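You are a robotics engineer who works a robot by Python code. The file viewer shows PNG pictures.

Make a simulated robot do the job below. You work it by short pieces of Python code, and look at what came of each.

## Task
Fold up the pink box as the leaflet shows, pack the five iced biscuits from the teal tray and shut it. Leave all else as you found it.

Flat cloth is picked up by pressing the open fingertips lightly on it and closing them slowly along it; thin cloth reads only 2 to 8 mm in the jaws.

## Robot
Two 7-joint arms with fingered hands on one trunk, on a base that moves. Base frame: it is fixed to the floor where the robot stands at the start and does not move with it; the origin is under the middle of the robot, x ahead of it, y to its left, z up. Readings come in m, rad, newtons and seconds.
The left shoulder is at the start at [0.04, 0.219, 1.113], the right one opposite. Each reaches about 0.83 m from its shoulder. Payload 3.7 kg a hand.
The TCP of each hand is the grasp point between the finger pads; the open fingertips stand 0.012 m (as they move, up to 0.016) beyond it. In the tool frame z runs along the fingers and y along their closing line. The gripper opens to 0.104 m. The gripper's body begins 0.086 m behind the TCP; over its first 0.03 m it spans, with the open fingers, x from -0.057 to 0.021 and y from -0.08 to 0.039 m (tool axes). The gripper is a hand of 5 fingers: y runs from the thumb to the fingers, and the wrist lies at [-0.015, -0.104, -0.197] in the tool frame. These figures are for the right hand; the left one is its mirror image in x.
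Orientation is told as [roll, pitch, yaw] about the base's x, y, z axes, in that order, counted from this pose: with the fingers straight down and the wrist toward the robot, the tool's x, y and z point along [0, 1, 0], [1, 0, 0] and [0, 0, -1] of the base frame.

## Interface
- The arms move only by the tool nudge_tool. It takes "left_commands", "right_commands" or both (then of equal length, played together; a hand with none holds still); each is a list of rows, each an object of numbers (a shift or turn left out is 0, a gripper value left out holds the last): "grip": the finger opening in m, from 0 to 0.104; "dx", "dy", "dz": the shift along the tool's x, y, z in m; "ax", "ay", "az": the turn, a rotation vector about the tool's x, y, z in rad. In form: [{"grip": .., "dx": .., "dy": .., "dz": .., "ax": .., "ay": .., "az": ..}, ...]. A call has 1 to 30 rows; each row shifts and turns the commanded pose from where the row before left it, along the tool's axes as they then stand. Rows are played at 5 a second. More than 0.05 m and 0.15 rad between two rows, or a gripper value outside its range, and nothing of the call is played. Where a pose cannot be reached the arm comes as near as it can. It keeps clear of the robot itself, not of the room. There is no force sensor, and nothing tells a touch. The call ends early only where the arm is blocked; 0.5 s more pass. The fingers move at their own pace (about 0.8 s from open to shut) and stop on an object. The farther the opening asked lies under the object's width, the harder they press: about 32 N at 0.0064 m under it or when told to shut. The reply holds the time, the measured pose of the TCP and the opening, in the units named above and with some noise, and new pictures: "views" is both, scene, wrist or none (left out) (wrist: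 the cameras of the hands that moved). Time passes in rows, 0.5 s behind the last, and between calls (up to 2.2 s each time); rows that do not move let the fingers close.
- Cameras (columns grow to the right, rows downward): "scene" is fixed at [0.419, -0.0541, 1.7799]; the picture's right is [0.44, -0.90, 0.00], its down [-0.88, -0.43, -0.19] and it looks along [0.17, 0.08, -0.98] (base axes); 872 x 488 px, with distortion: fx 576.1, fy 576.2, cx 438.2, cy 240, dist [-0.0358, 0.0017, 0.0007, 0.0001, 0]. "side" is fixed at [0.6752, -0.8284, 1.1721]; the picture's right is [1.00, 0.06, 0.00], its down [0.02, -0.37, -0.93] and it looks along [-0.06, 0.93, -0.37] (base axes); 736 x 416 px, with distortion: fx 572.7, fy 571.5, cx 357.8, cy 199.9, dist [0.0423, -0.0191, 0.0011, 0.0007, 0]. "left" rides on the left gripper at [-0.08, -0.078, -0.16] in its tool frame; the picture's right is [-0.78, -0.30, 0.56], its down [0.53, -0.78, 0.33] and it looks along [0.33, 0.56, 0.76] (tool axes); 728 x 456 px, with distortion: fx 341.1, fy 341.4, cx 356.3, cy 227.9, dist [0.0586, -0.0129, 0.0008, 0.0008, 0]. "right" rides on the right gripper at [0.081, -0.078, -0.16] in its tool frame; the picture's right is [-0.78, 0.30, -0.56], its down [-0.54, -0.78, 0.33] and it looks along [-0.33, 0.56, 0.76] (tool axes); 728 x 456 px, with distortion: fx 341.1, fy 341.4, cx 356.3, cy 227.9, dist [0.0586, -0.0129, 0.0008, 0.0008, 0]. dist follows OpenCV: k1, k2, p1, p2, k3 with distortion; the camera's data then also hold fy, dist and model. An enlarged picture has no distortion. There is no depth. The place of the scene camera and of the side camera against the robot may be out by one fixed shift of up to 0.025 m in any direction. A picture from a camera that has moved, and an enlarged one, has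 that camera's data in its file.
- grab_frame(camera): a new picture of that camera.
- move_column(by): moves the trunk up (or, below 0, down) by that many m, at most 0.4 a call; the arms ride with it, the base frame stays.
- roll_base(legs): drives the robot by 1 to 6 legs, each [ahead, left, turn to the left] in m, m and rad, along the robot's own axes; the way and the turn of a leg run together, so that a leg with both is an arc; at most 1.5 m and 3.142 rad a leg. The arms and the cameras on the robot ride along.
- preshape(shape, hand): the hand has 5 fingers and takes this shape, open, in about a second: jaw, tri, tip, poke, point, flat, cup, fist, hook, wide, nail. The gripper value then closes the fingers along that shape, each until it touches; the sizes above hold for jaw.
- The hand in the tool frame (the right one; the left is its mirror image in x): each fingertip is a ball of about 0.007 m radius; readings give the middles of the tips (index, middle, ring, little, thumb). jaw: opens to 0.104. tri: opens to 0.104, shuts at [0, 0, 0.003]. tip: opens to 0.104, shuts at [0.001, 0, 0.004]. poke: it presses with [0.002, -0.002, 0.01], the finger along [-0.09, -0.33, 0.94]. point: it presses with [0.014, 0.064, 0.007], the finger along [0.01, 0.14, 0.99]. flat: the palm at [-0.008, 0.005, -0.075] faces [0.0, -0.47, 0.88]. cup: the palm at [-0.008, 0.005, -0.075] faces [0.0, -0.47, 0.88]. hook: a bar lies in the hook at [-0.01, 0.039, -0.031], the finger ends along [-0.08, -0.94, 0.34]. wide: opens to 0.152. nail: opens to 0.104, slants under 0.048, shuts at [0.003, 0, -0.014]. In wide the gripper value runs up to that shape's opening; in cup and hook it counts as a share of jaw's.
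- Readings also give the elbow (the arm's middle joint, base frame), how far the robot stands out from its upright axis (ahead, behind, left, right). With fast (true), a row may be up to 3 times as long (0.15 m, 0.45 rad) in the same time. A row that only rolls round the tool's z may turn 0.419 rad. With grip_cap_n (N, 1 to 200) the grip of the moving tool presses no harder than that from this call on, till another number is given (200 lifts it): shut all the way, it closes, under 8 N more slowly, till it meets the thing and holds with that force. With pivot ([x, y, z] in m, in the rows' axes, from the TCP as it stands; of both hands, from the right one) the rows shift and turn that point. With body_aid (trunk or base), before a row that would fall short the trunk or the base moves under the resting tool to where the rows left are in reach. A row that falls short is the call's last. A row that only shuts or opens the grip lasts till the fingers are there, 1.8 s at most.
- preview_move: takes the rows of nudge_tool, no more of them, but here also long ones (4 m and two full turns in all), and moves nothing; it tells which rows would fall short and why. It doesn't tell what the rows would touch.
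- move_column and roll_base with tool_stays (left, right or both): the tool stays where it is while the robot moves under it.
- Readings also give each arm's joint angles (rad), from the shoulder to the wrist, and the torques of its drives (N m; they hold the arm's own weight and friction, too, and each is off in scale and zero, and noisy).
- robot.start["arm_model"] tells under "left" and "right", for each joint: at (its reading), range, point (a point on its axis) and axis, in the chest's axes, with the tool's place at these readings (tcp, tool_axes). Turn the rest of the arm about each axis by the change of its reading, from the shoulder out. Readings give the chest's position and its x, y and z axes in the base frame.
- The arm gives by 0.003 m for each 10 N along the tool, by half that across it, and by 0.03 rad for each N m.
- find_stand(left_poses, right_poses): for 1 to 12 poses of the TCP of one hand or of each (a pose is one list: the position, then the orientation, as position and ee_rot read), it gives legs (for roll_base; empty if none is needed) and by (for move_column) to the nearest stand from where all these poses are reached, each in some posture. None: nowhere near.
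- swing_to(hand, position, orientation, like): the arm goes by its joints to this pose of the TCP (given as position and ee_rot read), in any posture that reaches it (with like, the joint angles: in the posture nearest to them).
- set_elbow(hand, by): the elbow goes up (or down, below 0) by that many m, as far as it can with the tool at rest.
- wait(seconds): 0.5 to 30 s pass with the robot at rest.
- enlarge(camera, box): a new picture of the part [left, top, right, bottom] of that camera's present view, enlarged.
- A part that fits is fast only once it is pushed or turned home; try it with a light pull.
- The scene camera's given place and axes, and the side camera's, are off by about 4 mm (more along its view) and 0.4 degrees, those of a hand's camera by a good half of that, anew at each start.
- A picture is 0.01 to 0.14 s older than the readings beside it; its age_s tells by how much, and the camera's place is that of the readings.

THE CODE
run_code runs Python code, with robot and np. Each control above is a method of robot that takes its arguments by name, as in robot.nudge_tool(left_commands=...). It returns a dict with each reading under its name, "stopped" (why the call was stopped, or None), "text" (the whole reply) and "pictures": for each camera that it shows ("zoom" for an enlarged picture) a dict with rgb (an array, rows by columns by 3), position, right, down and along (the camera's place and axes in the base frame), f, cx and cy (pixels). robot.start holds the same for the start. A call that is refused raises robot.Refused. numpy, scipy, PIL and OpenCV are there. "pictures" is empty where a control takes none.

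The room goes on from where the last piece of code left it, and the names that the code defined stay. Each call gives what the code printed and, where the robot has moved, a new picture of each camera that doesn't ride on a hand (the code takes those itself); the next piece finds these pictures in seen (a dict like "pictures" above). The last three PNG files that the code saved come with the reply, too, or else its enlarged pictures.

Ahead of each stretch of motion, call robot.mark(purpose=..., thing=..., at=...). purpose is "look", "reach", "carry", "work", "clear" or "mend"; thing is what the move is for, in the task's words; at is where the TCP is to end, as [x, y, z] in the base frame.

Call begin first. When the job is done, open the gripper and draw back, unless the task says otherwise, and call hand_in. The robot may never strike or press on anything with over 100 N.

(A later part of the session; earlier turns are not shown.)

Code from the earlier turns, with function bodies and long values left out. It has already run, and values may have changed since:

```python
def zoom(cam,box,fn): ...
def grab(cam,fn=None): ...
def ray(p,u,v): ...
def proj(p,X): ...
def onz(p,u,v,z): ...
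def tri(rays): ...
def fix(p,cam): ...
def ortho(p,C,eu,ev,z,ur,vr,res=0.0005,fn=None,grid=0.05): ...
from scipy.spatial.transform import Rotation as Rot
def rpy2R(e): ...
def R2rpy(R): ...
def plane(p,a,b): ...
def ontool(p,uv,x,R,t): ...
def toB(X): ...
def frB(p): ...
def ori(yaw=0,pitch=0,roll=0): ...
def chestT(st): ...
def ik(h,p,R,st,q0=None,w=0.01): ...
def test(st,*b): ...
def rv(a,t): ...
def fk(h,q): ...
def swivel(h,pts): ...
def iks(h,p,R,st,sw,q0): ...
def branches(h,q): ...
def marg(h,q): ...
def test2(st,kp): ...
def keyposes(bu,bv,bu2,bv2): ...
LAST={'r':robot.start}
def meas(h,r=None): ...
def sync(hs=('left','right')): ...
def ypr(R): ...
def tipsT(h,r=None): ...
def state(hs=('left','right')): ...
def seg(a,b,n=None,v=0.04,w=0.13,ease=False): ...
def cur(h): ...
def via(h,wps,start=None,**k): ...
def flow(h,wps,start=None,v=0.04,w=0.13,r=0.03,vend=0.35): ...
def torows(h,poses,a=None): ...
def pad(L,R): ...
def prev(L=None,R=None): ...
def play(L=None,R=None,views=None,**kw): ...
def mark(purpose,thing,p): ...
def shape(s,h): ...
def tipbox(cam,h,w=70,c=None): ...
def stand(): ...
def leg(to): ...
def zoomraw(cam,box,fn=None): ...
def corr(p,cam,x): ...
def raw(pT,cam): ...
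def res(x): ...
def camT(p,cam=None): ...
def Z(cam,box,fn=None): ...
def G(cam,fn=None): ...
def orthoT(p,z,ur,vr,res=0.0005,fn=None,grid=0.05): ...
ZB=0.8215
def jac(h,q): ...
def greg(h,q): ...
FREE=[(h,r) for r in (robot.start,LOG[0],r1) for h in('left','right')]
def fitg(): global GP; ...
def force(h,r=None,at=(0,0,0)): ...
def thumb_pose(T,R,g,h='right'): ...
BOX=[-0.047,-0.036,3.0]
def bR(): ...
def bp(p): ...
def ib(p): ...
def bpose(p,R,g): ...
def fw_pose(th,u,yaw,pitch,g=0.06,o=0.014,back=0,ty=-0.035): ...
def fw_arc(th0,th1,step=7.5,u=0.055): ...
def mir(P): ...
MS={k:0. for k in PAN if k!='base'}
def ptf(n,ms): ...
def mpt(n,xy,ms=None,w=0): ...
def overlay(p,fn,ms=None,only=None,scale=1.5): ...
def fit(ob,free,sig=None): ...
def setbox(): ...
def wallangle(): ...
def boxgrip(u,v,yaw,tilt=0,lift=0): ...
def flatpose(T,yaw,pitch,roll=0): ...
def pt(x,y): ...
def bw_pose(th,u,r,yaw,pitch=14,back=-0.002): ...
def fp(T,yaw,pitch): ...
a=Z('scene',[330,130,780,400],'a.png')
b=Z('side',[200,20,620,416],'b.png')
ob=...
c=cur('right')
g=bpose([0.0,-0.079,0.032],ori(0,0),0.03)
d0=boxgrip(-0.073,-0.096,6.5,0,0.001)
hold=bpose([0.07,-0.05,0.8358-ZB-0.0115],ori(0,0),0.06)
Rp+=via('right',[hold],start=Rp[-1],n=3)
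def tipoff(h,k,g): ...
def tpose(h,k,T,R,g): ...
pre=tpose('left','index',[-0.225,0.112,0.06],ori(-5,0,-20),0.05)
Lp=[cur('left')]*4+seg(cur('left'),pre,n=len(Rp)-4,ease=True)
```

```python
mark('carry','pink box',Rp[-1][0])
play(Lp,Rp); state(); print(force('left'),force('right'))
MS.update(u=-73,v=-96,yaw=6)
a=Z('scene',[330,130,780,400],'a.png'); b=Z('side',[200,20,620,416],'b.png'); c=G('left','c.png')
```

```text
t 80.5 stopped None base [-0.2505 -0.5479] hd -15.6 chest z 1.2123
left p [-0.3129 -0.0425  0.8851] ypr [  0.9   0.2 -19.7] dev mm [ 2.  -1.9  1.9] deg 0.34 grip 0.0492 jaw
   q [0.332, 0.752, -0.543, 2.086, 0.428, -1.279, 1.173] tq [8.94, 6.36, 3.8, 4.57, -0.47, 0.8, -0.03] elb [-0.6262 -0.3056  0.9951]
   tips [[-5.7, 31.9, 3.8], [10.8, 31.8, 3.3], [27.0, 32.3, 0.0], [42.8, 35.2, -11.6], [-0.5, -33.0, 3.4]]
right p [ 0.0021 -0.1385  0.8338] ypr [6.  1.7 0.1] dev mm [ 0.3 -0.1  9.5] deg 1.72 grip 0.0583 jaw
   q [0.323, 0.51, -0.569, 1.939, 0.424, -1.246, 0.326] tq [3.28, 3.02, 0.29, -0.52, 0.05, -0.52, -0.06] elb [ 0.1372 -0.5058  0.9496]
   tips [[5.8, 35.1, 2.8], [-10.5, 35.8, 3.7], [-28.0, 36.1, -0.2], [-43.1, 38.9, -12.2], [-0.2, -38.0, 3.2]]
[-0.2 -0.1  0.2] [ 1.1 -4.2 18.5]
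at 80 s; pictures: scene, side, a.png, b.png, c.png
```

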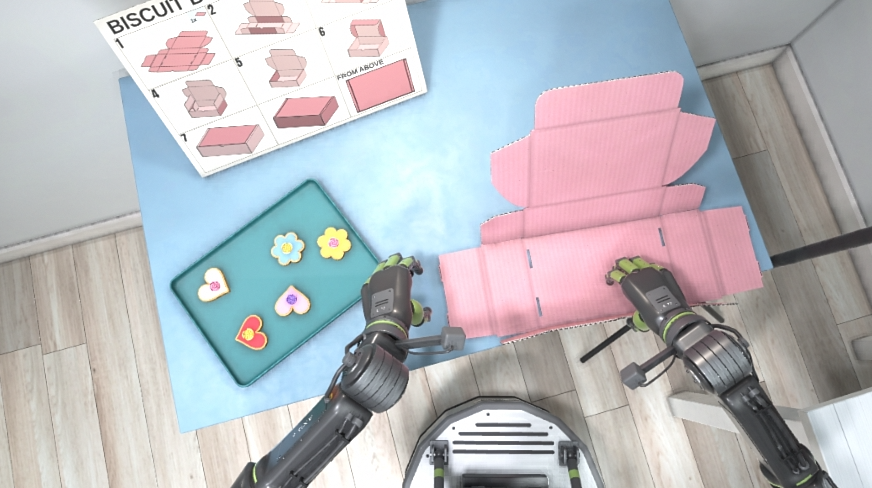

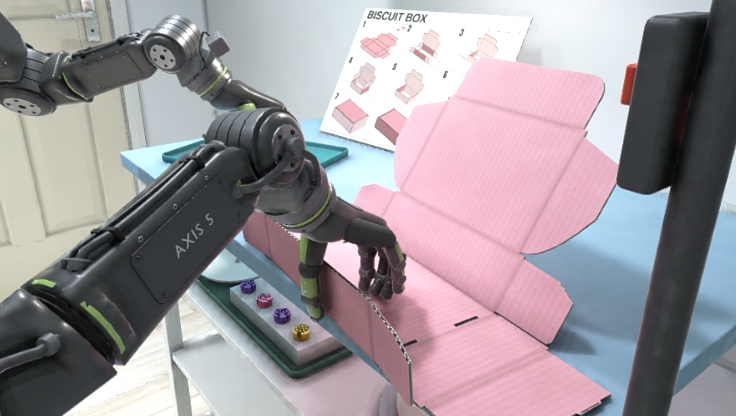

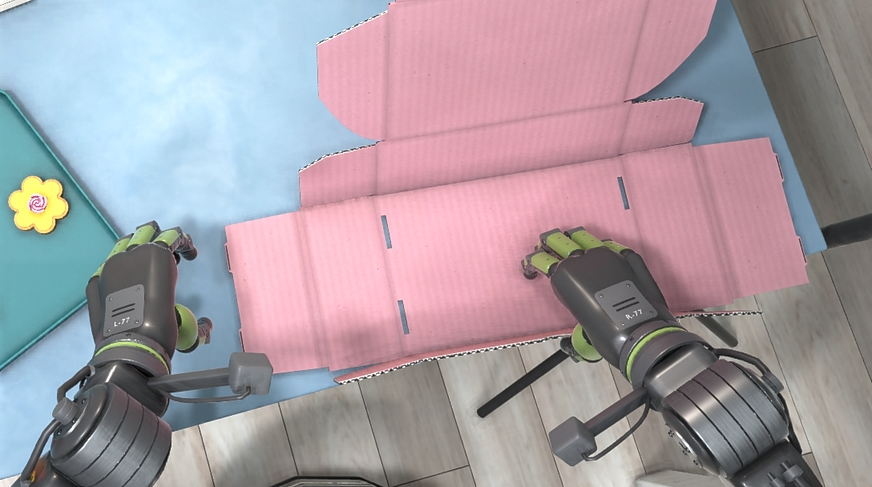

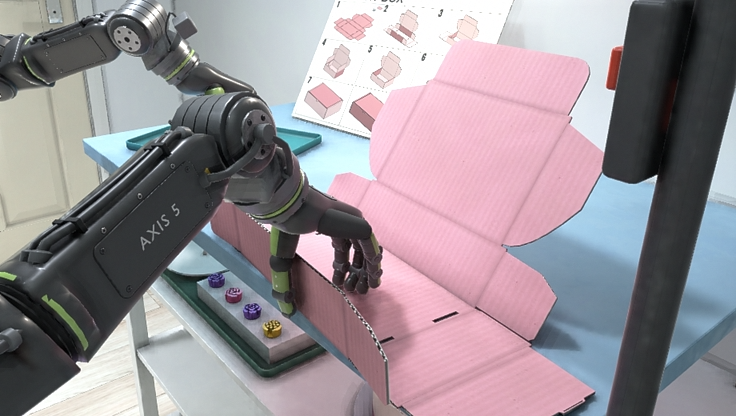

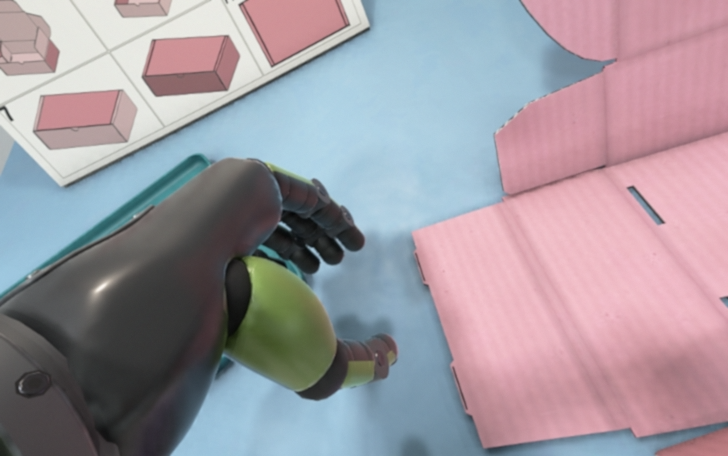

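```python
FREE.append(('left',LAST['r'])); fitg()
ob=[(a,(224,226),'innerL',(-263,70.5),1.5),(a,(770,138),'innerR',(263,70.5),1.5),(a,(808,282),'innerR',(263,-70.5),1.5),(a,(386.5,232),'base',(-114,40.5),1.5),(a,(403,317),'base',(-114,-40.5),1.5),(a,(623.5,193),'base',(114,40.5),1.5),
(a,(318,45),'flapL',(-169,267),0),(a,(299,172),'earBL',(-189,127),0),(a,(703,103),'earBR',(189,127),0),(a,(338,382),'earFL',(-189,-127),0),(a,(761,313),'earFR',(189,-127),0),(a,(377,143),'back',(-117.5,145),0),(a,(632,102),'back',(117.5,145),0),
(b,(445,317.5),'base',(114,40.5),1.5),(b,(557,296),'earBR',(189,127),0),(c,(645.5,205),'base',(-114,40.5),1.5),(c,(412,232),'innerL',(-263,70.5),1.5),(c,(484,447),'innerL',(-263,-70.5),1.5),(c,(496,134),'earBL',(-189,127),0)]
MS.update(u=-22,v=-80,yaw=-5)
fit(ob,['u','v','yaw','front','back','lid']); setbox()
print(ib(tipsT('right'))); print(ib(tipsT('left')))
overlay(a,'a.png'); d=G('right','b.png')
```

```text
{'u': -15.4, 'v': -82.6, 'yaw': -5.7, 'front': 86.7, 'back': 57.3, 'lid': -0.1} res mm [1.4 1.6 1.2 0.6 1.3 0.4 0.7 1.1 0.9 1.9 2.1 1.1 0.6 0.9 2.  2.2 0.9 1.1 2.5]
[[ 0.0102 -0.0206  0.0106]
 [ 0.026  -0.0166  0.0097]
 [ 0.0431 -0.0128  0.0135]
 [ 0.0574 -0.0074  0.0256]
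 [ 0.0309 -0.0909  0.008 ]]
[[-0.2971  0.0428  0.062 ]
 [-0.3127  0.0409  0.0569]
 [-0.329   0.0395  0.0546]
 [-0.348   0.0402  0.0602]
 [-0.2945 -0.0222  0.0605]]
at 80 s; pictures: a.png, b.png
```

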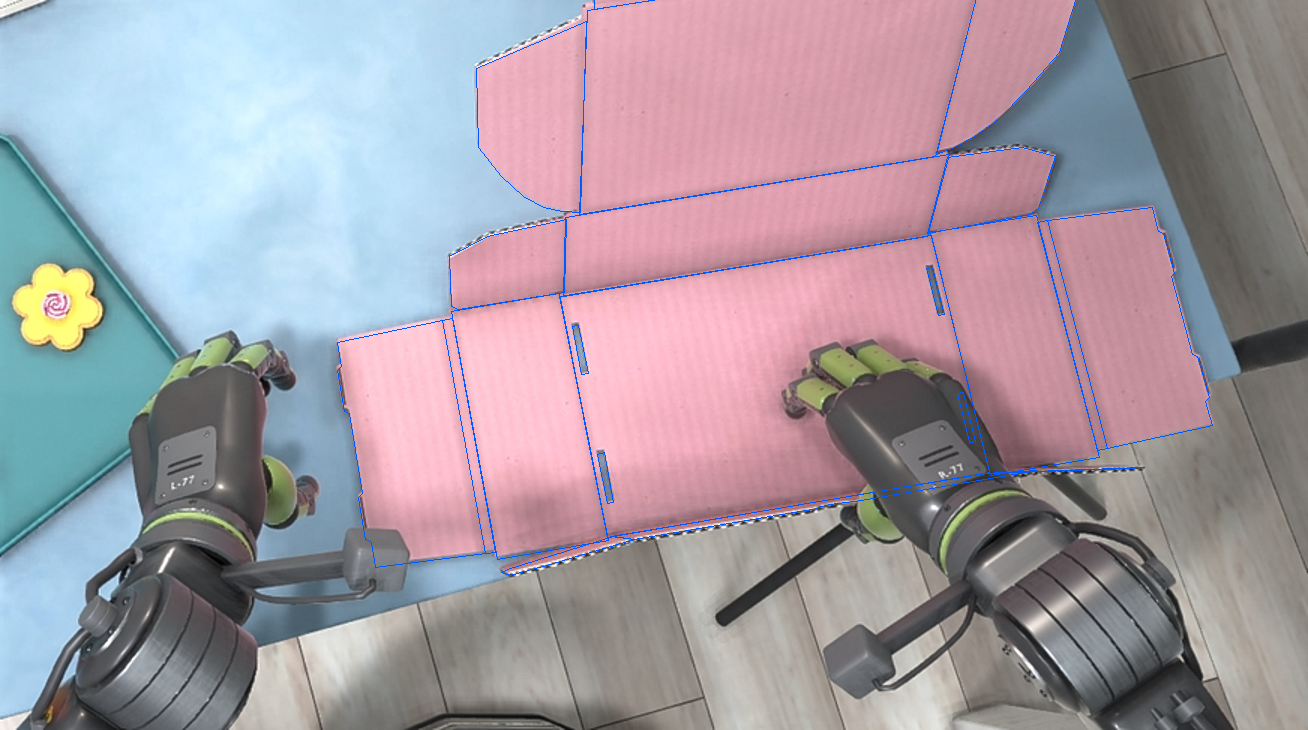

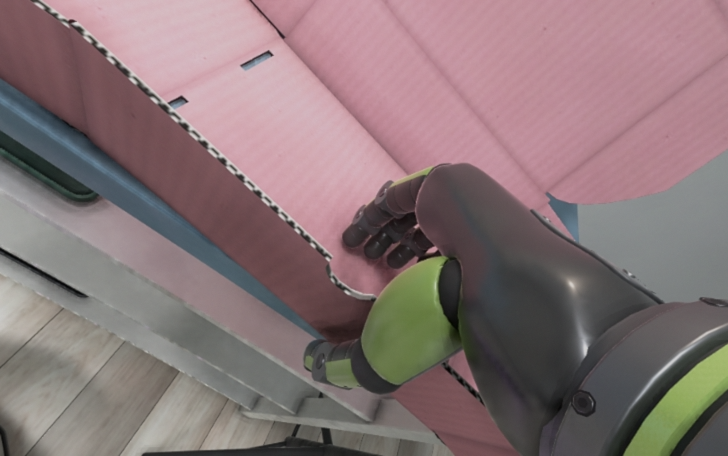

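```python
c=cur('right')
g=bpose([0.062,-0.079,0.032],ori(6,0),0.03)
u1=(c[0]+[0,-0.006,0.014],c[1],c[2])
Rp=[u1]+seg(u1,g,n=3)
mark('mend','pink box',g[0])
play(None,Rp+[(g[0],g[1],0.0)])
gp=ib(g[0]); gR=bR().T@g[1]
d0=boxgrip(-0.078,-0.096,6,0,0.003)
mark('carry','pink box',d0[0])
play(None,seg(cur('right'),d0,n=6,ease=True)); state(['right']); print(force('right'))
a=Z('scene',[330,130,780,400],'a.png')
```

```text
t 85.5 stopped None base [-0.2505 -0.5479] hd -15.6 chest z 1.212
right p [-0.0058 -0.1701  0.8541] ypr [11.9  0.1  0.3] dev mm [ 2.2 -2.  -2.4] deg 0.34 grip 0.0027 jaw
   q [0.307, 0.579, -0.559, 2.077, 0.524, -1.325, 0.286] tq [9.42, 3.03, 3.73, 5.46, 0.02, 0.57, -0.02] elb [ 0.1543 -0.5211  0.9598]
   tips [[8.5, 9.0, 2.2], [-10.3, 2.2, 3.1], [-27.8, 3.4, 0.4], [-42.7, 5.0, -12.3], [4.5, -5.1, 0.5]]
[ 0.1  1.7 -1.3]
at 86 s; pictures: scene, side, a.png
```

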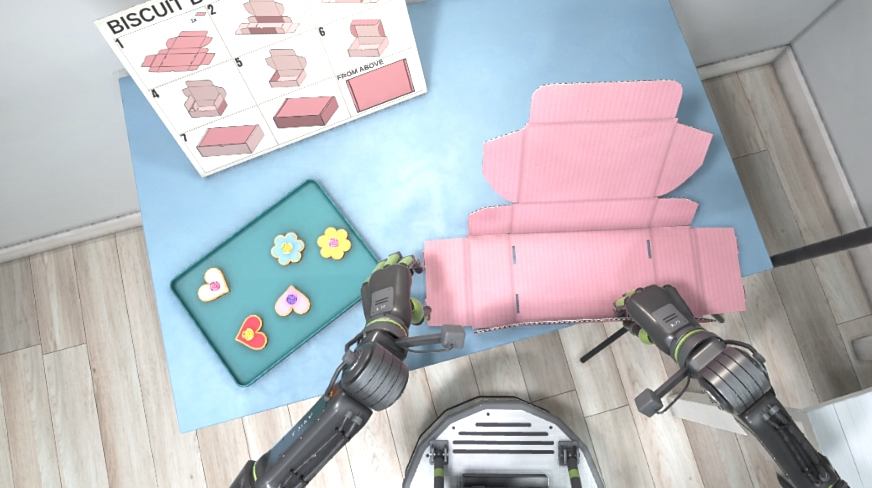

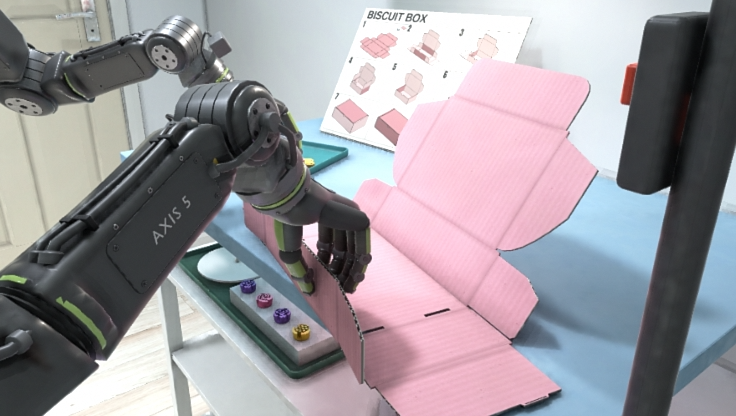

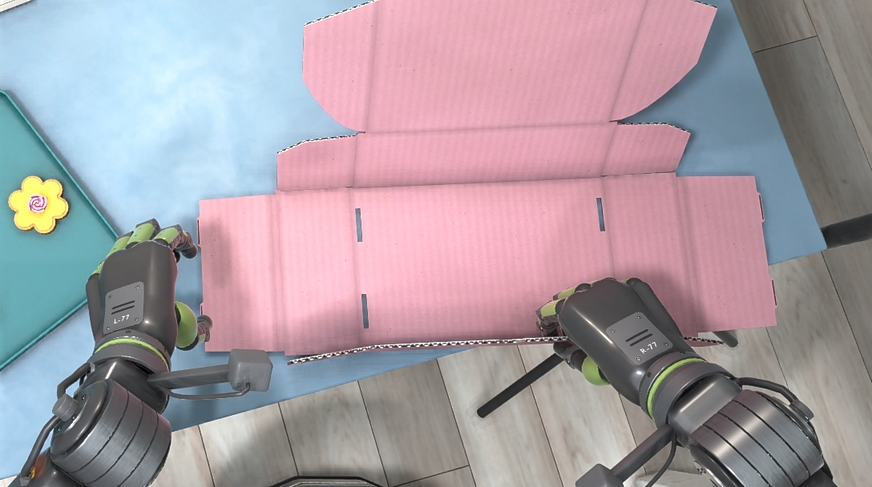

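```python
b=G('side'); c=G('left','c.png')
ob=[(a,(199,200),'innerL',(-263,70.5),1.5),(a,(755,177),'innerR',(263,70.5),1.5),(a,(776,325),'innerR',(263,-70.5),1.5),(a,(359,225),'base',(-114,40.5),1.5),(a,(365,311),'base',(-114,-40.5),1.5),(a,(600.5,214.5),'base',(114,40.5),1.5),
(a,(304,26),'flapL',(-169,267),0),(a,(716,8),'flapR',(169,267),0),(a,(277,154),'earBL',(-189,127),0),(a,(690,133),'earBR',(189,127),0),(a,(289,362),'earFL',(-189,-127),0),(a,(357,134),'back',(-117.5,145),0),(a,(617,121),'back',(117.5,145),0),
(b,(437,312),'base',(114,40.5),1.5),(b,(562,391),'innerR',(263,70.5),1.5),(b,(598,171),'flapR',(169,267),0)]
MS.update(u=-50,v=-80,yaw=-12)
fit(ob,['u','v','yaw','front','back','lid']); setbox()
print(ib(tipsT('right'))); print(ib(tipsT('left'))); overlay(b,'b.png')
```

```text
{'u': -46.1, 'v': -81.6, 'yaw': -12.6, 'front': 90.9, 'back': 56.3, 'lid': 1.3} res mm [1.3 1.9 1.  0.8 0.9 0.4 0.8 1.4 1.7 0.5 0.9 0.5 1.5 2.2 2.1 2.2]
[[ 0.047  -0.0729  0.0305]
 [ 0.067  -0.0714  0.0295]
 [ 0.0824 -0.063   0.0321]
 [ 0.0954 -0.0554  0.0447]
 [ 0.0565 -0.0841  0.0321]]
[[-0.2706  0.0145  0.0608]
 [-0.2858  0.0107  0.0557]
 [-0.3019  0.0074  0.0534]
 [-0.3208  0.0058  0.059 ]
 [-0.2603 -0.0498  0.0593]]
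at 86 s; pictures: c.png, b.png
```

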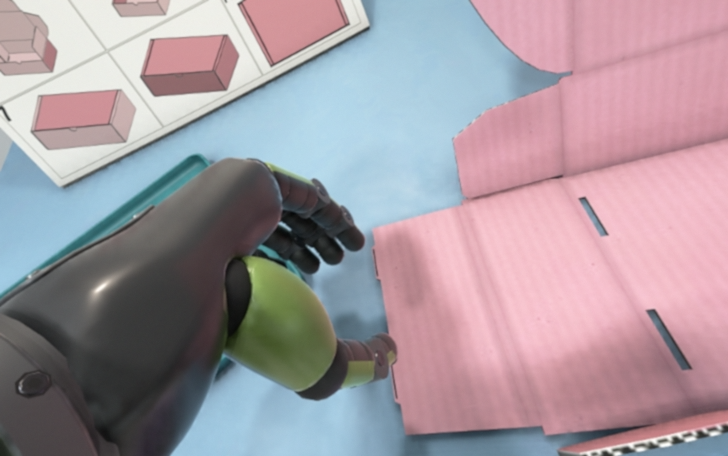

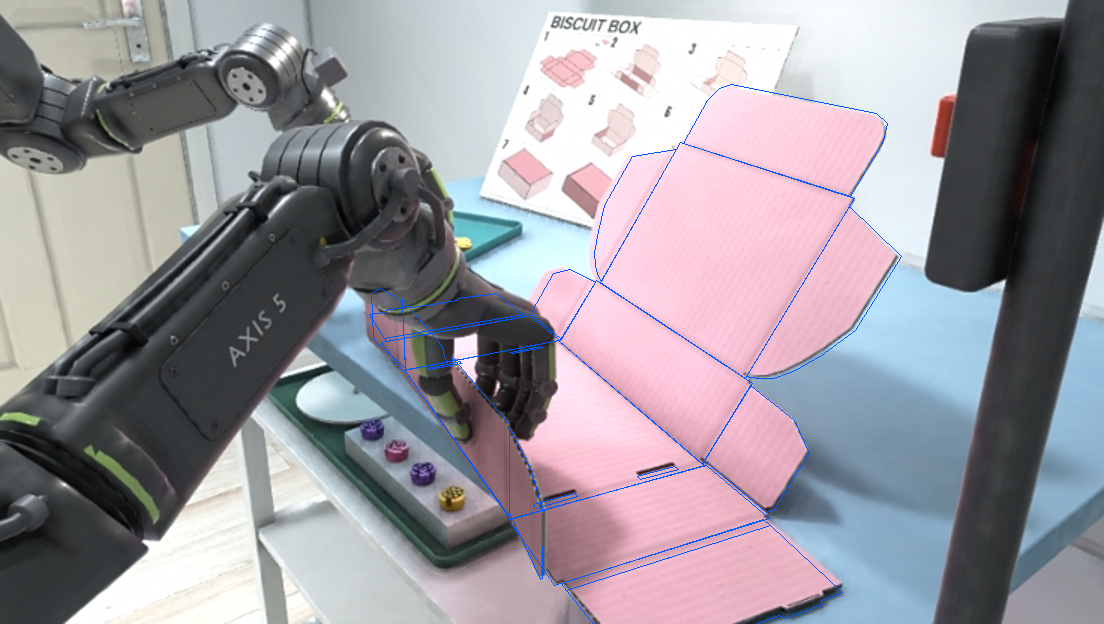

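```python
Rl=ori(0,0,-20)
w1=tpose('left','index',[-0.222,0.112,0.048],Rl,0.05); w2=tpose('left','index',[-0.2,0.126,0.038],Rl,0.05); w3=tpose('left','index',[-0.166,0.123,0.036],Rl,0.05)
Lp=flow('left',[w1,w2,w3],r=0.012,v=0.035)
Pv=meas('right')[0].copy(); Pv[2]=0
def about(pose,P,ang):
    Rz=Rot.from_euler('z',ang,degrees=True).as_matrix(); return (P+Rz@(pose[0]-P),Rz@pose[1],pose[2])
w4=tpose('left','index',[-0.166,0.107,0.036],Rl,0.05)
arc=[about(w4,Pv,x) for x in (0,3,7,11,14.5,17,18)]
mark('mend','pink box',arc[-1][0])
prev(Lp+arc)
play(Lp+arc); state(); print(force('left'),force('right'))
a=Z('scene',[330,130,780,400],'a.png'); c=G('left','c.png')
```

```text
every row is in reach
left fingertips at the last pose, as now bent (base frame): [[0.546, -0.019, 0.858], [0.534, -0.007, 0.853], [0.523, 0.004, 0.851], [0.511, 0.019, 0.857], [0.497, -0.062, 0.857]]
t 89.3 stopped None base [-0.2505 -0.5479] hd -15.6 chest z 1.212
left p [-0.2477 -0.042   0.8597] ypr [  5.4   0.1 -20.1] dev mm [ 3.  -1.7  0.5] deg 0.09 grip 0.0497 jaw
   q [0.377, 0.525, -0.656, 1.986, 0.199, -1.36, 1.265] tq [9.52, 3.01, 2.5, 5.62, -0.62, 0.6, 0.03] elb [-0.5651 -0.2971  0.9567]
   tips [[-5.7, 31.9, 3.8], [10.8, 31.8, 3.3], [27.0, 32.3, 0.0], [42.8, 35.2, -11.6], [-0.5, -33.0, 3.4]]
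right p [-0.0058 -0.17    0.854 ] ypr [12.2  0.2  0.2] dev mm [ 2.3 -1.9 -2.5] deg 0.32 grip 0.0033 jaw
   q [0.307, 0.579, -0.559, 2.075, 0.527, -1.323, 0.281] tq [9.06, 3.28, 4.05, 5.19, -0.22, 0.69, 0.11] elb [ 0.1543 -0.5211  0.9598]
   tips [[9.6, 6.0, 0.7], [-10.6, 3.4, 3.8], [-27.2, 2.4, 1.7], [-42.7, 5.0, -12.3], [2.2, -7.1, 1.0]]
[ 0.1  0.4 -0.2] [ 0.1  0.1 -0.5]
at 89 s; pictures: scene, side, a.png, c.png
```

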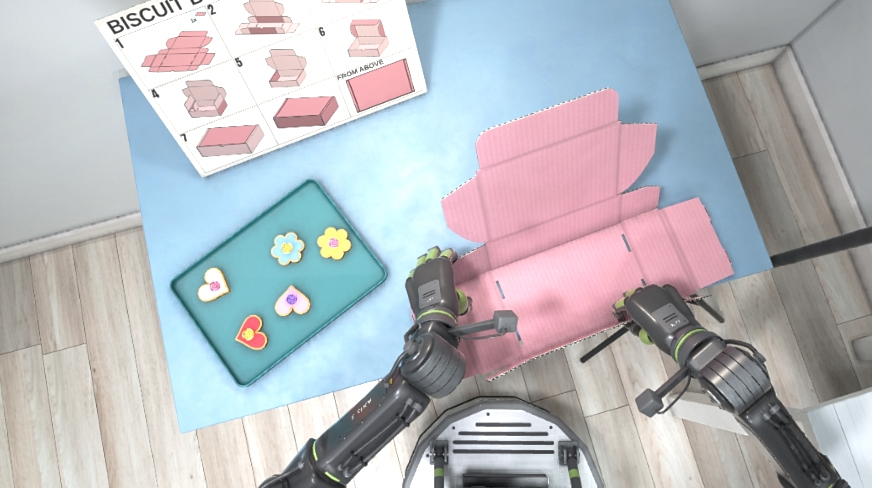

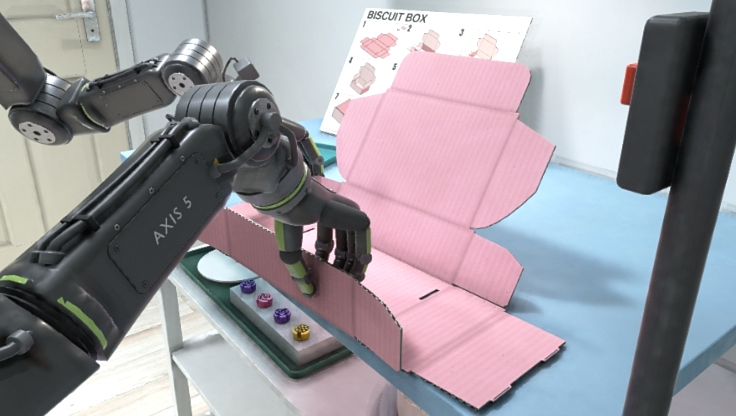

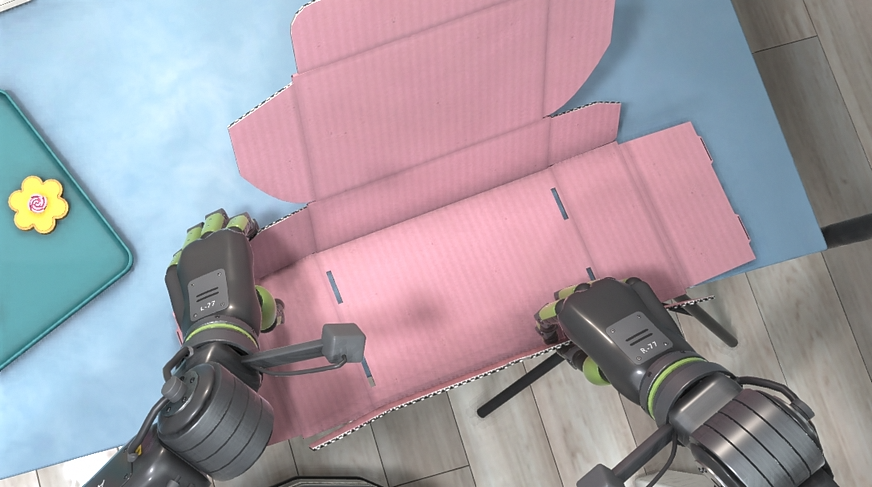

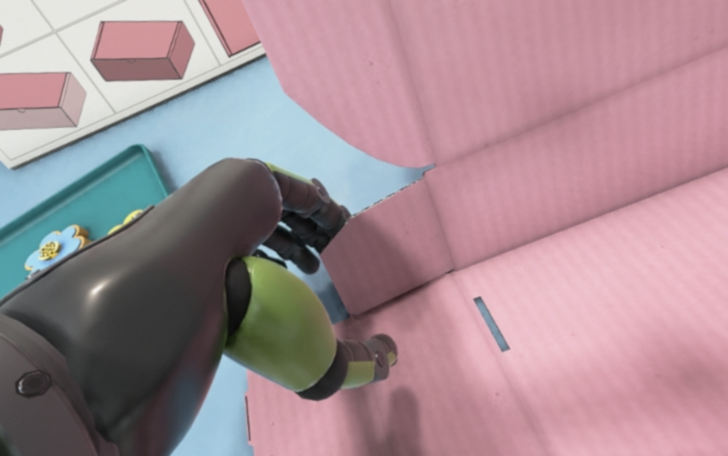

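```python
b=G('side')
ob=[(a,(692,122),'innerR',(263,70.5),1.5),(a,(754,258),'innerR',(263,-70.5),1.5),(a,(334.5,287),'base',(-114,40.5),1.5),(a,(560,203.5),'base',(114,40.5),1.5),
(a,(228,129),'flapL',(-169,267),0),(a,(622,103),'earBR',(189,127),0),(a,(313,448),'earFL',(-189,-127),0),(a,(308,204),'back',(-117.5,145),0),(a,(551,116),'back',(117.5,145),0),
(b,(429,294),'base',(114,40.5),1.5),(b,(566,341),'innerR',(263,70.5),1.5),(b,(555,146),'flapR',(169,267),0),(c,(492,323),'base',(-114,40.5),1.5),(c,(322,255),'earBL',(-189,127),0)]
MS.update(u=-68,v=-97,yaw=5)
fit(ob,['u','v','yaw','front','back','lid','earBL']); setbox()
hold=bpose([0.066,-0.05,0.8358-ZB-0.0115],ori(2,0),0.06)
c0=cur('right')
mark('work','base of the pink box',hold[0])
play(None,[(c0[0],c0[1],0.03)])
Rp=seg(cur('right'),(hold[0]+[0,0,0.02]+bR()@np.array([0,-0.005,0]),hold[1],hold[2]),n=3,ease=True)
Rp+=via('right',[hold],start=Rp[-1],n=3)
play(None,Rp); state(); print(force('left'),force('right'))
a=Z('scene',[330,130,780,400]); overlay(a,'a.png'); c=G('left'); overlay(c,'c.png')
```

```text
{'u': -69.2, 'v': -98.0, 'yaw': 5.1, 'front': 92.2, 'back': 57.0, 'lid': 1.5, 'earBL': 9.7} res mm [2.1 1.1 0.7 0.4 0.5 1.6 0.  1.2 0.3 1.1 2.4 1.5 2.2 0.1]
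t 92.3 stopped None base [-0.2505 -0.5479] hd -15.7 chest z 1.213
left p [-0.248  -0.0437  0.8593] ypr [  5.2   0.2 -20.2] dev mm [ 2.8 -3.3  0.1] deg 0.34 grip 0.0497 jaw
   q [0.377, 0.525, -0.656, 1.983, 0.199, -1.358, 1.264] tq [10.19, 2.59, 2.62, 5.69, -0.56, 0.66, -0.01] elb [-0.5651 -0.2971  0.9567]
   tips [[-5.7, 31.9, 3.8], [10.8, 31.8, 3.3], [27.0, 32.3, 0.0], [42.8, 35.2, -11.6], [-0.5, -33.0, 3.4]]
right p [ 0.003  -0.1418  0.8331] ypr [7.3 1.5 0. ] dev mm [2.  0.1 8.8] deg 1.50 grip 0.0567 jaw
   q [0.319, 0.52, -0.571, 1.95, 0.44, -1.248, 0.309] tq [2.64, 3.6, 0.31, -0.68, -0.01, -0.8, -0.09] elb [ 0.1388 -0.5116  0.9506]
   tips [[6.2, 32.7, 3.7], [-11.6, 35.3, 3.1], [-27.2, 37.7, -0.4], [-43.8, 39.9, -11.1], [-0.6, -37.9, 3.5]]
[ 0.1  0.8 -0.7] [ 0.4 -2.8 18.6]
at 92 s; pictures: scene, side, a.png, c.png
```

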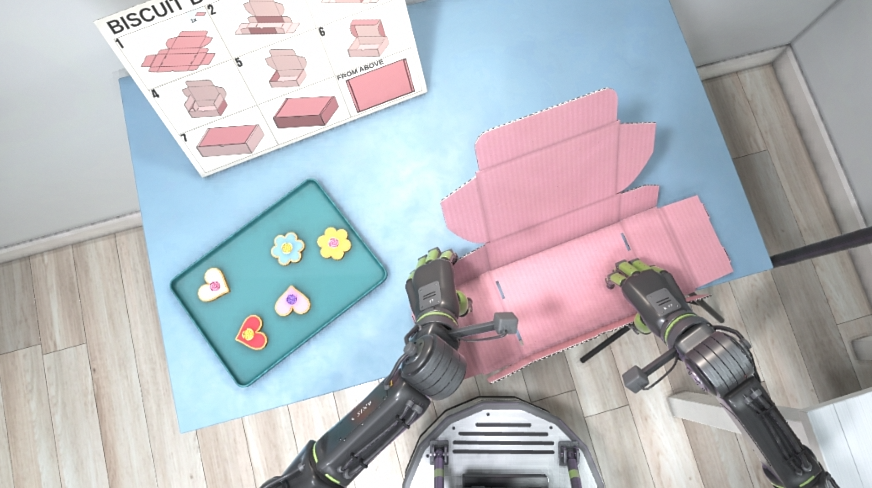

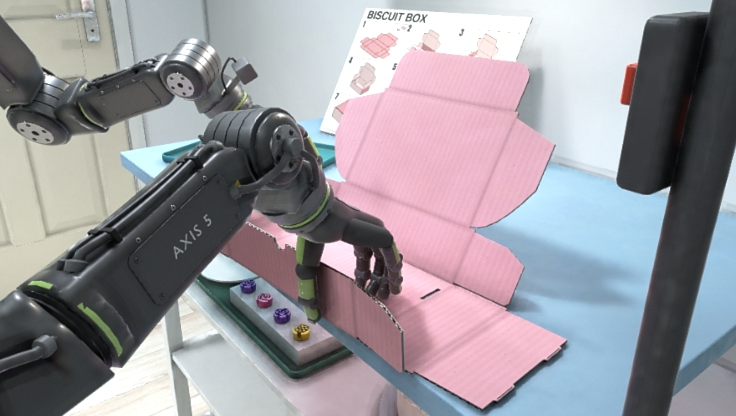

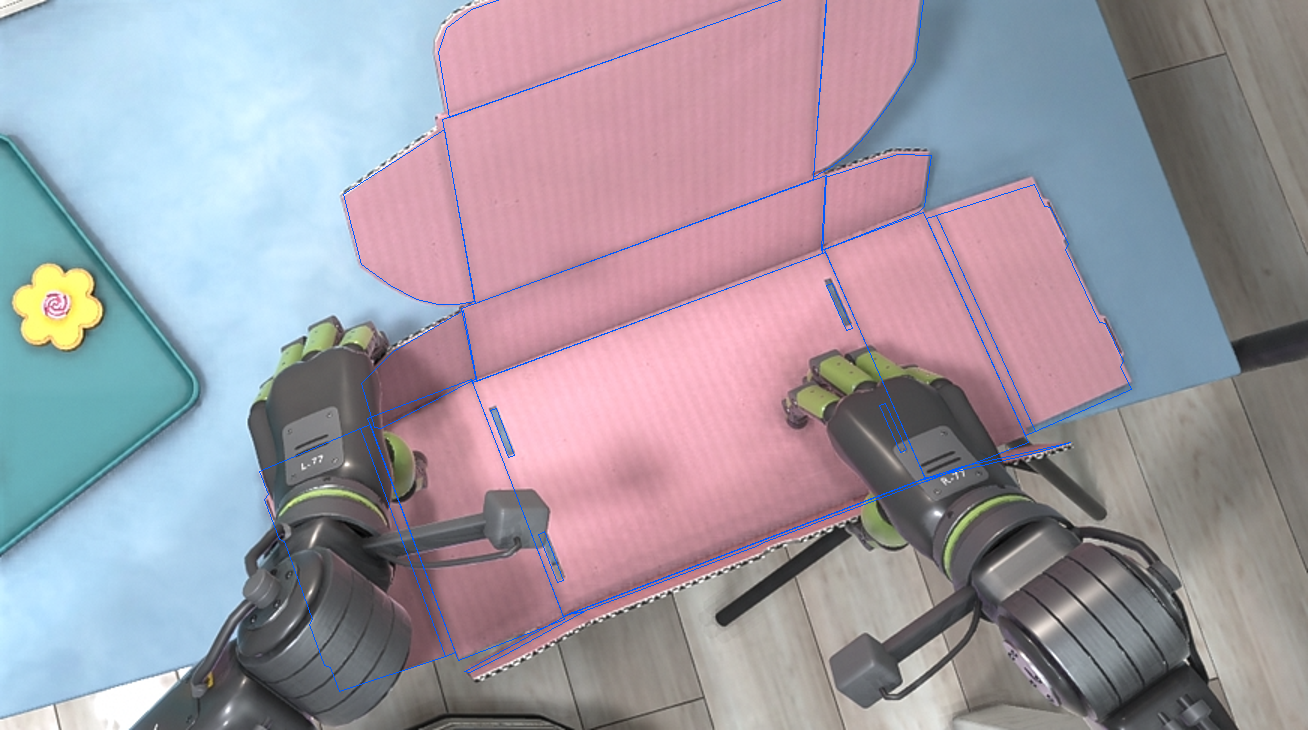

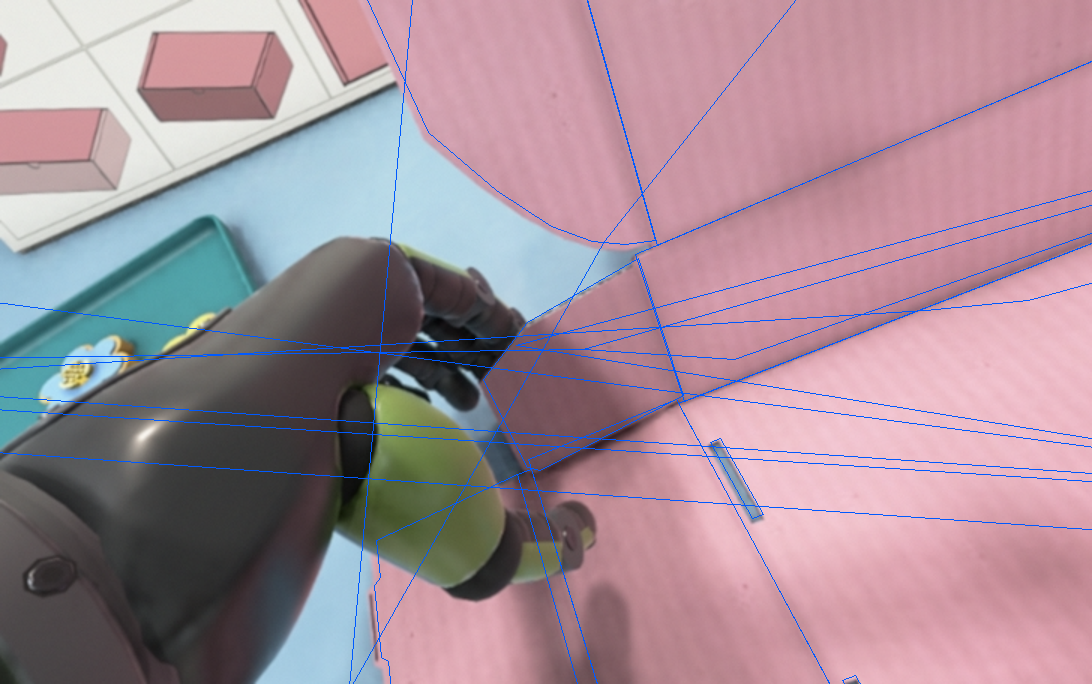

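```python
MS.update(v=-97,yaw=5.5,front=84); setbox()
def earpt(n,phi,w,r,s,off=-0.008):
    ms=dict(MS); ms[n]=phi; ms['back' if n[3]=='B' else 'front']=w
    sx=-1 if n[-1]=='L' else 1; sy=1 if n[3]=='B' else -1
    return ib(mpt(n,(sx*(117+r*1e3),sy*(76+s*1e3)),ms,w=off*1e3))
print(ib(tipsT('left'))[0],earpt('earBL',10,57,0.048,0.04))
phs=(22,36,50,65,80,95,110,123,133,138)
Lp=[tpose('left','index',earpt('earBL',f,np.interp(f,[10,40,60,90,135],[58,66,66,59,53]),0.048,0.04),ori(np.interp(f,[40,135],[0,-28]),np.interp(f,[60,135],[0,10]),np.interp(f,[60,135],[-20,-10])),0.05) for f in phs]
prev(Lp)
mark('work','back left ear of the pink box',Lp[-1][0])
play(Lp); state(); print(force('left'),force('right'))
MS.update(earBL=130,back=54)
a=Z('scene',[330,130,780,400],'a.png'); c=G('left','c.png'); b=Z('side',[250,100,520,330],'b.png')
```

```text
[-0.1661  0.1021  0.0363] [-0.1657  0.0974  0.0353]
every row is in reach
left fingertips at the last pose, as now bent (base frame): [[0.58, -0.101, 0.878], [0.575, -0.085, 0.876], [0.57, -0.07, 0.877], [0.564, -0.053, 0.886], [0.518, -0.118, 0.867]]
t 95.4 stopped None base [-0.2505 -0.5479] hd -15.6 chest z 1.2131
left p [-0.1767 -0.0645  0.8756] ypr [-22.4  10.1  -9.9] dev mm [ 3.1 -0.7  0.4] deg 0.12 grip 0.051 jaw
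   q [0.517, 0.478, -0.869, 1.974, 0.182, -1.257, 0.969] tq [11.19, 0.9, 3.28, 5.04, -0.57, 0.88, -0.05] elb [-0.5398 -0.2637  0.9676]
   tips [[-6.0, 31.8, 2.8], [10.8, 31.8, 3.3], [27.0, 32.3, 0.0], [42.8, 35.2, -11.6], [-0.5, -33.0, 3.4]]
right p [ 0.0027 -0.1407  0.8318] ypr [6.9 1.7 0.2] dev mm [1.7 1.2 7.5] deg 1.75 grip 0.055 jaw
   q [0.312, 0.518, -0.567, 1.95, 0.431, -1.241, 0.316] tq [2.68, 3.75, 0.35, -0.41, 0.1, -1.14, -0.14] elb [ 0.141  -0.5112  0.947 ]
   tips [[6.1, 41.4, 3.7], [-11.4, 29.2, 2.4], [-27.2, 31.4, 0.2], [-42.2, 33.7, -11.8], [-0.4, -34.9, 3.2]]
[-0.7 -0.3  0.4] [-0.1 -0.2 17. ]
at 95 s; pictures: scene, side, a.png, c.png, b.png
```

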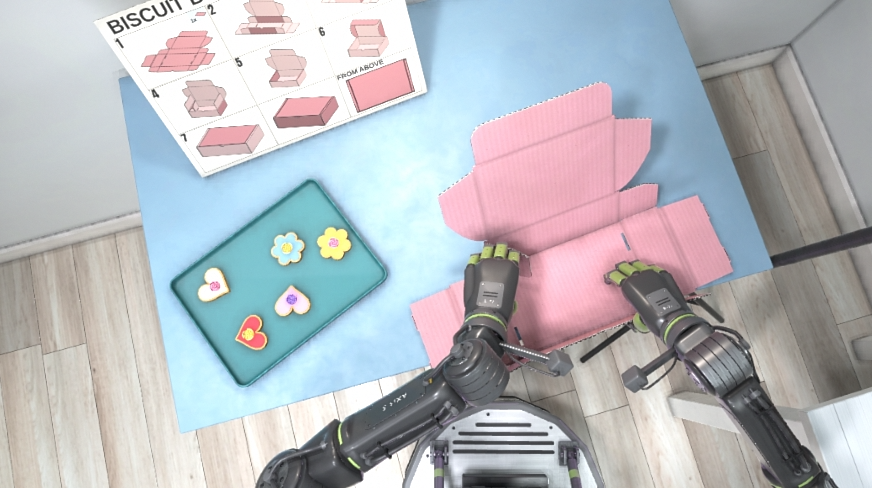

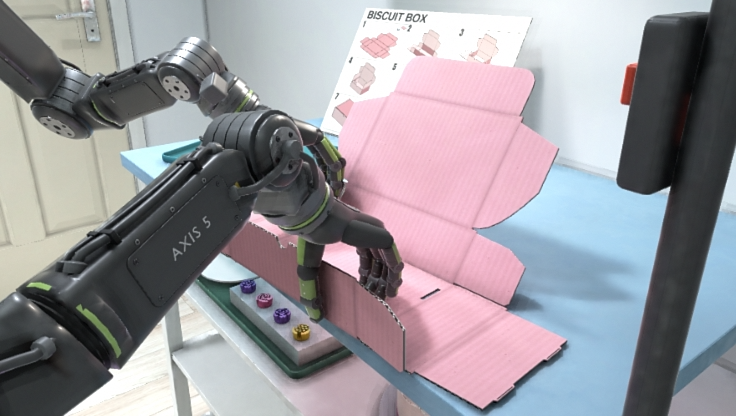

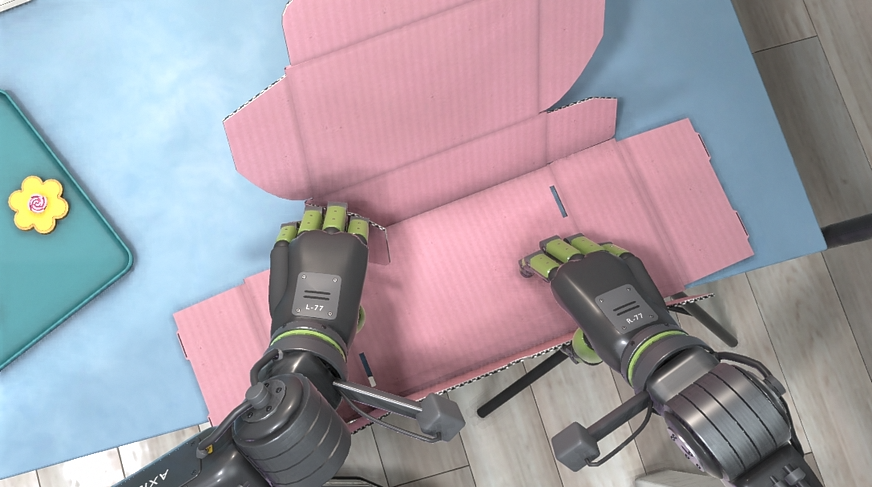

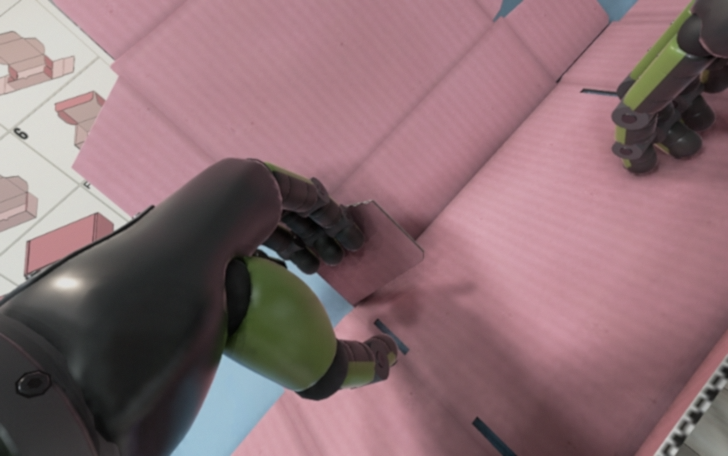

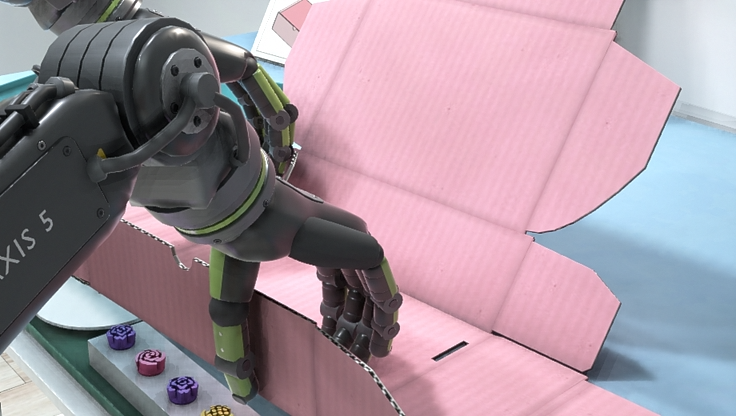

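```python
ob=[(a,(689,118),'innerR',(263,70.5),1.5),(a,(752,254),'innerR',(263,-70.5),1.5),(a,(173,314),'innerL',(-263,70.5),1.5),(a,(558,201),'base',(114,40.5),1.5),
(a,(223,122),'flapL',(-169,267),0),(a,(617,98),'earBR',(189,127),0),(a,(305,201),'back',(-117.5,145),0),(a,(549,112),'back',(117.5,145),0),
(a,(385,228),'earBL',(-189,127),0),(a,(388,260),'earBL',(-189,83),0),(c,(372,201),'earBL',(-189,127),0),(c,(423,251),'earBL',(-189,83),0),(c,(73,168),'flapL',(-169,267),0)]
fit(ob,['u','v','yaw','back','lid','earBL']); setbox()
R,t=ptf('earBL',MS); print('left tips in ear axes',(tipsT('left')-t)@R)
```

```text
{'u': -69.3, 'v': -96.0, 'yaw': 5.6, 'back': 53.9, 'lid': 1.1, 'earBL': 138.3} res mm [1.4 1.3 1.  0.3 1.2 0.8 0.7 2.5 1.  2.4 1.9 1.4 2.2]
left tips in ear axes [[-0.1684  0.1165 -0.0081]
 [-0.1521  0.1183 -0.0115]
 [-0.1372  0.1233 -0.0168]
 [-0.1246  0.1359 -0.0255]
 [-0.1683  0.074  -0.0574]]
at 95 s; pictures: none, as the robot has not moved
```

```python
back=[tpose('left','index',earpt('earBL',f,56,0.048,s_,-0.011),ori(-28,12,-10),0.055) for f,s_ in ((125,0.04),(105,0.042),(82,0.046))]
over=tpose('left','thumb',[-0.168,-0.06,0.092],ori(-36,24,-3),0.072)
over2=tpose('left','thumb',[-0.168,-0.108,0.088],ori(-40,30,0),0.075)
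st=tpose('left','thumb',earpt('earFL',-7,84,0.049,0.045,-0.016),ori(-40,30,0),0.075)
L1=back+flow('left',[over,over2,st],start=back[-1],r=0.012,v=0.035)
phs=(0,16,33,50,67,84,100,115,128,137,140)
L2=[tpose('left','thumb',earpt('earFL',f,np.interp(f,[0,20,60,90,135],[85,88,87,84,82]),0.049,0.045),ori(np.interp(f,[0,135],[-40,-85]),30,0),0.075) for f in phs]
print(ib(st[0]),len(L1)); prev(L1+L2)
mark('reach','front left ear of the pink box',L1[-1][0])
play(L1); print(ib(tipsT('left')))
a=Z('scene',[330,130,780,400],'a.png'); c=G('left','c.png')
```

```text
[-0.1397 -0.0739  0.069 ] 10
every row is in reach
left fingertips at the last pose, as now bent (base frame): [[0.552, -0.231, 0.911], [0.563, -0.218, 0.911], [0.572, -0.205, 0.914], [0.579, -0.19, 0.926], [0.512, -0.192, 0.879]]
[[-0.1081 -0.0503  0.0878]
 [-0.1207 -0.0385  0.0878]
 [-0.1342 -0.0296  0.092 ]
 [-0.1494 -0.0237  0.1054]
 [-0.1626 -0.1058  0.0436]]
at 98 s; pictures: scene, side, a.png, c.png
```

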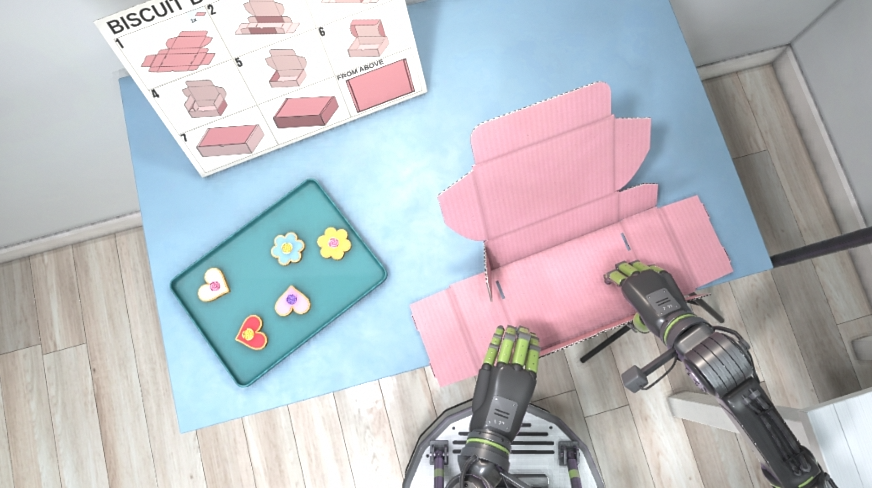

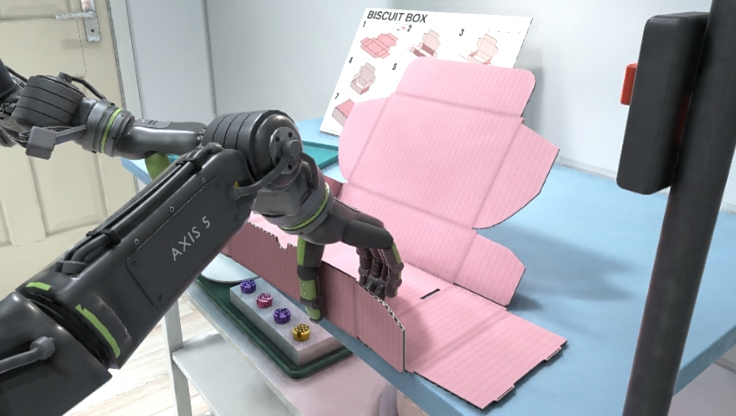

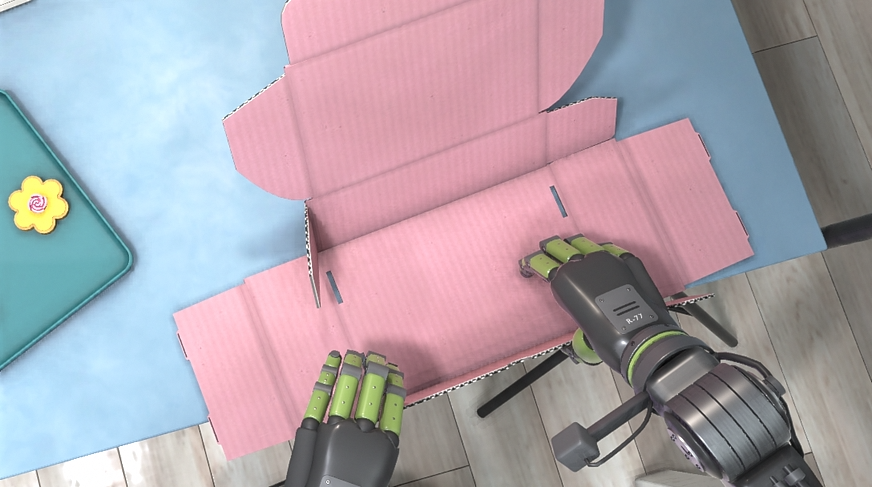

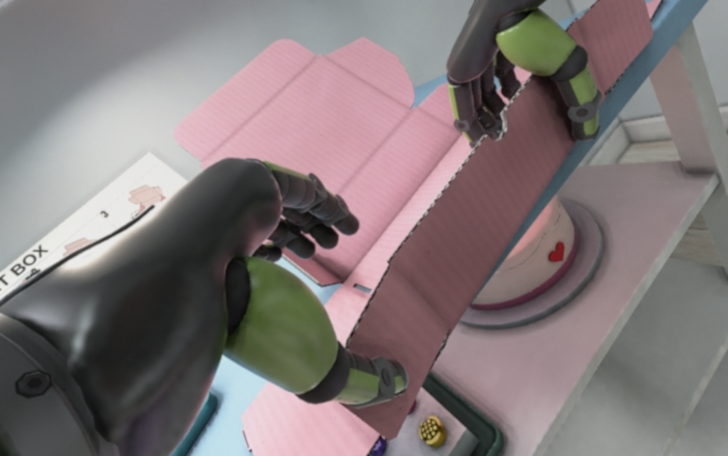

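```python
fit([(a,(308,267),'earBL',(-189,127),0),(a,(318,306),'earBL',(-189,83),0),(a,(305,201),'back',(-117.5,145),0),(a,(549,112),'back',(117.5,145),0),(a,(223,121),'flapL',(-169,267),0),(c,(322,285),'earBL',(-189,83),0)],['earBL','back'])
mark('work','front left ear of the pink box',L2[-1][0])
play(L2); state(); print(force('left'),force('right'))
MS.update(earFL=135,front=82)
a=Z('scene',[330,130,780,400],'a.png'); c=G('left'); overlay(c,'c.png',only=['earFL','front','earBL'])
```

```text
{'earBL': 71.1, 'back': 53.2} res mm [7.2 1.5 0.6 3.  2.  4.3]
t 100.5 stopped None base [-0.2505 -0.5479] hd -15.6 chest z 1.2119
left p [-0.1114 -0.1436  0.8973] ypr [-79.3  29.8   0.2] dev mm [ 1.1 -1.4 -0.5] deg 0.31 grip 0.0772 jaw
   q [1.009, 0.728, -1.559, 1.932, 0.511, -0.262, 0.571] tq [11.44, 1.46, 4.85, 3.96, -0.13, 1.01, 0.08] elb [-0.5815 -0.1954  1.0799]
   tips [[-6.0, 43.5, 3.5], [11.2, 44.3, 4.0], [27.3, 44.8, -0.5], [42.8, 46.9, -14.6], [1.1, -45.5, 3.4]]
right p [ 0.0024 -0.1406  0.8327] ypr [6.6 2.  0.1] dev mm [1.4 1.3 8.4] deg 2.07 grip 0.0594 jaw
   q [0.312, 0.518, -0.567, 1.951, 0.426, -1.239, 0.319] tq [1.9, 3.83, -0.25, -0.54, 0.22, -1.31, -0.09] elb [ 0.1384 -0.5088  0.9506]
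   tips [[6.9, 35.1, 4.2], [-11.5, 36.8, 3.5], [-26.5, 36.8, -0.4], [-42.9, 39.2, -11.8], [0.2, -38.0, 2.7]]
[-0.1  1.2  0.5] [ 0.3  0.2 18. ]
at 100 s; pictures: scene, side, a.png, c.png
```

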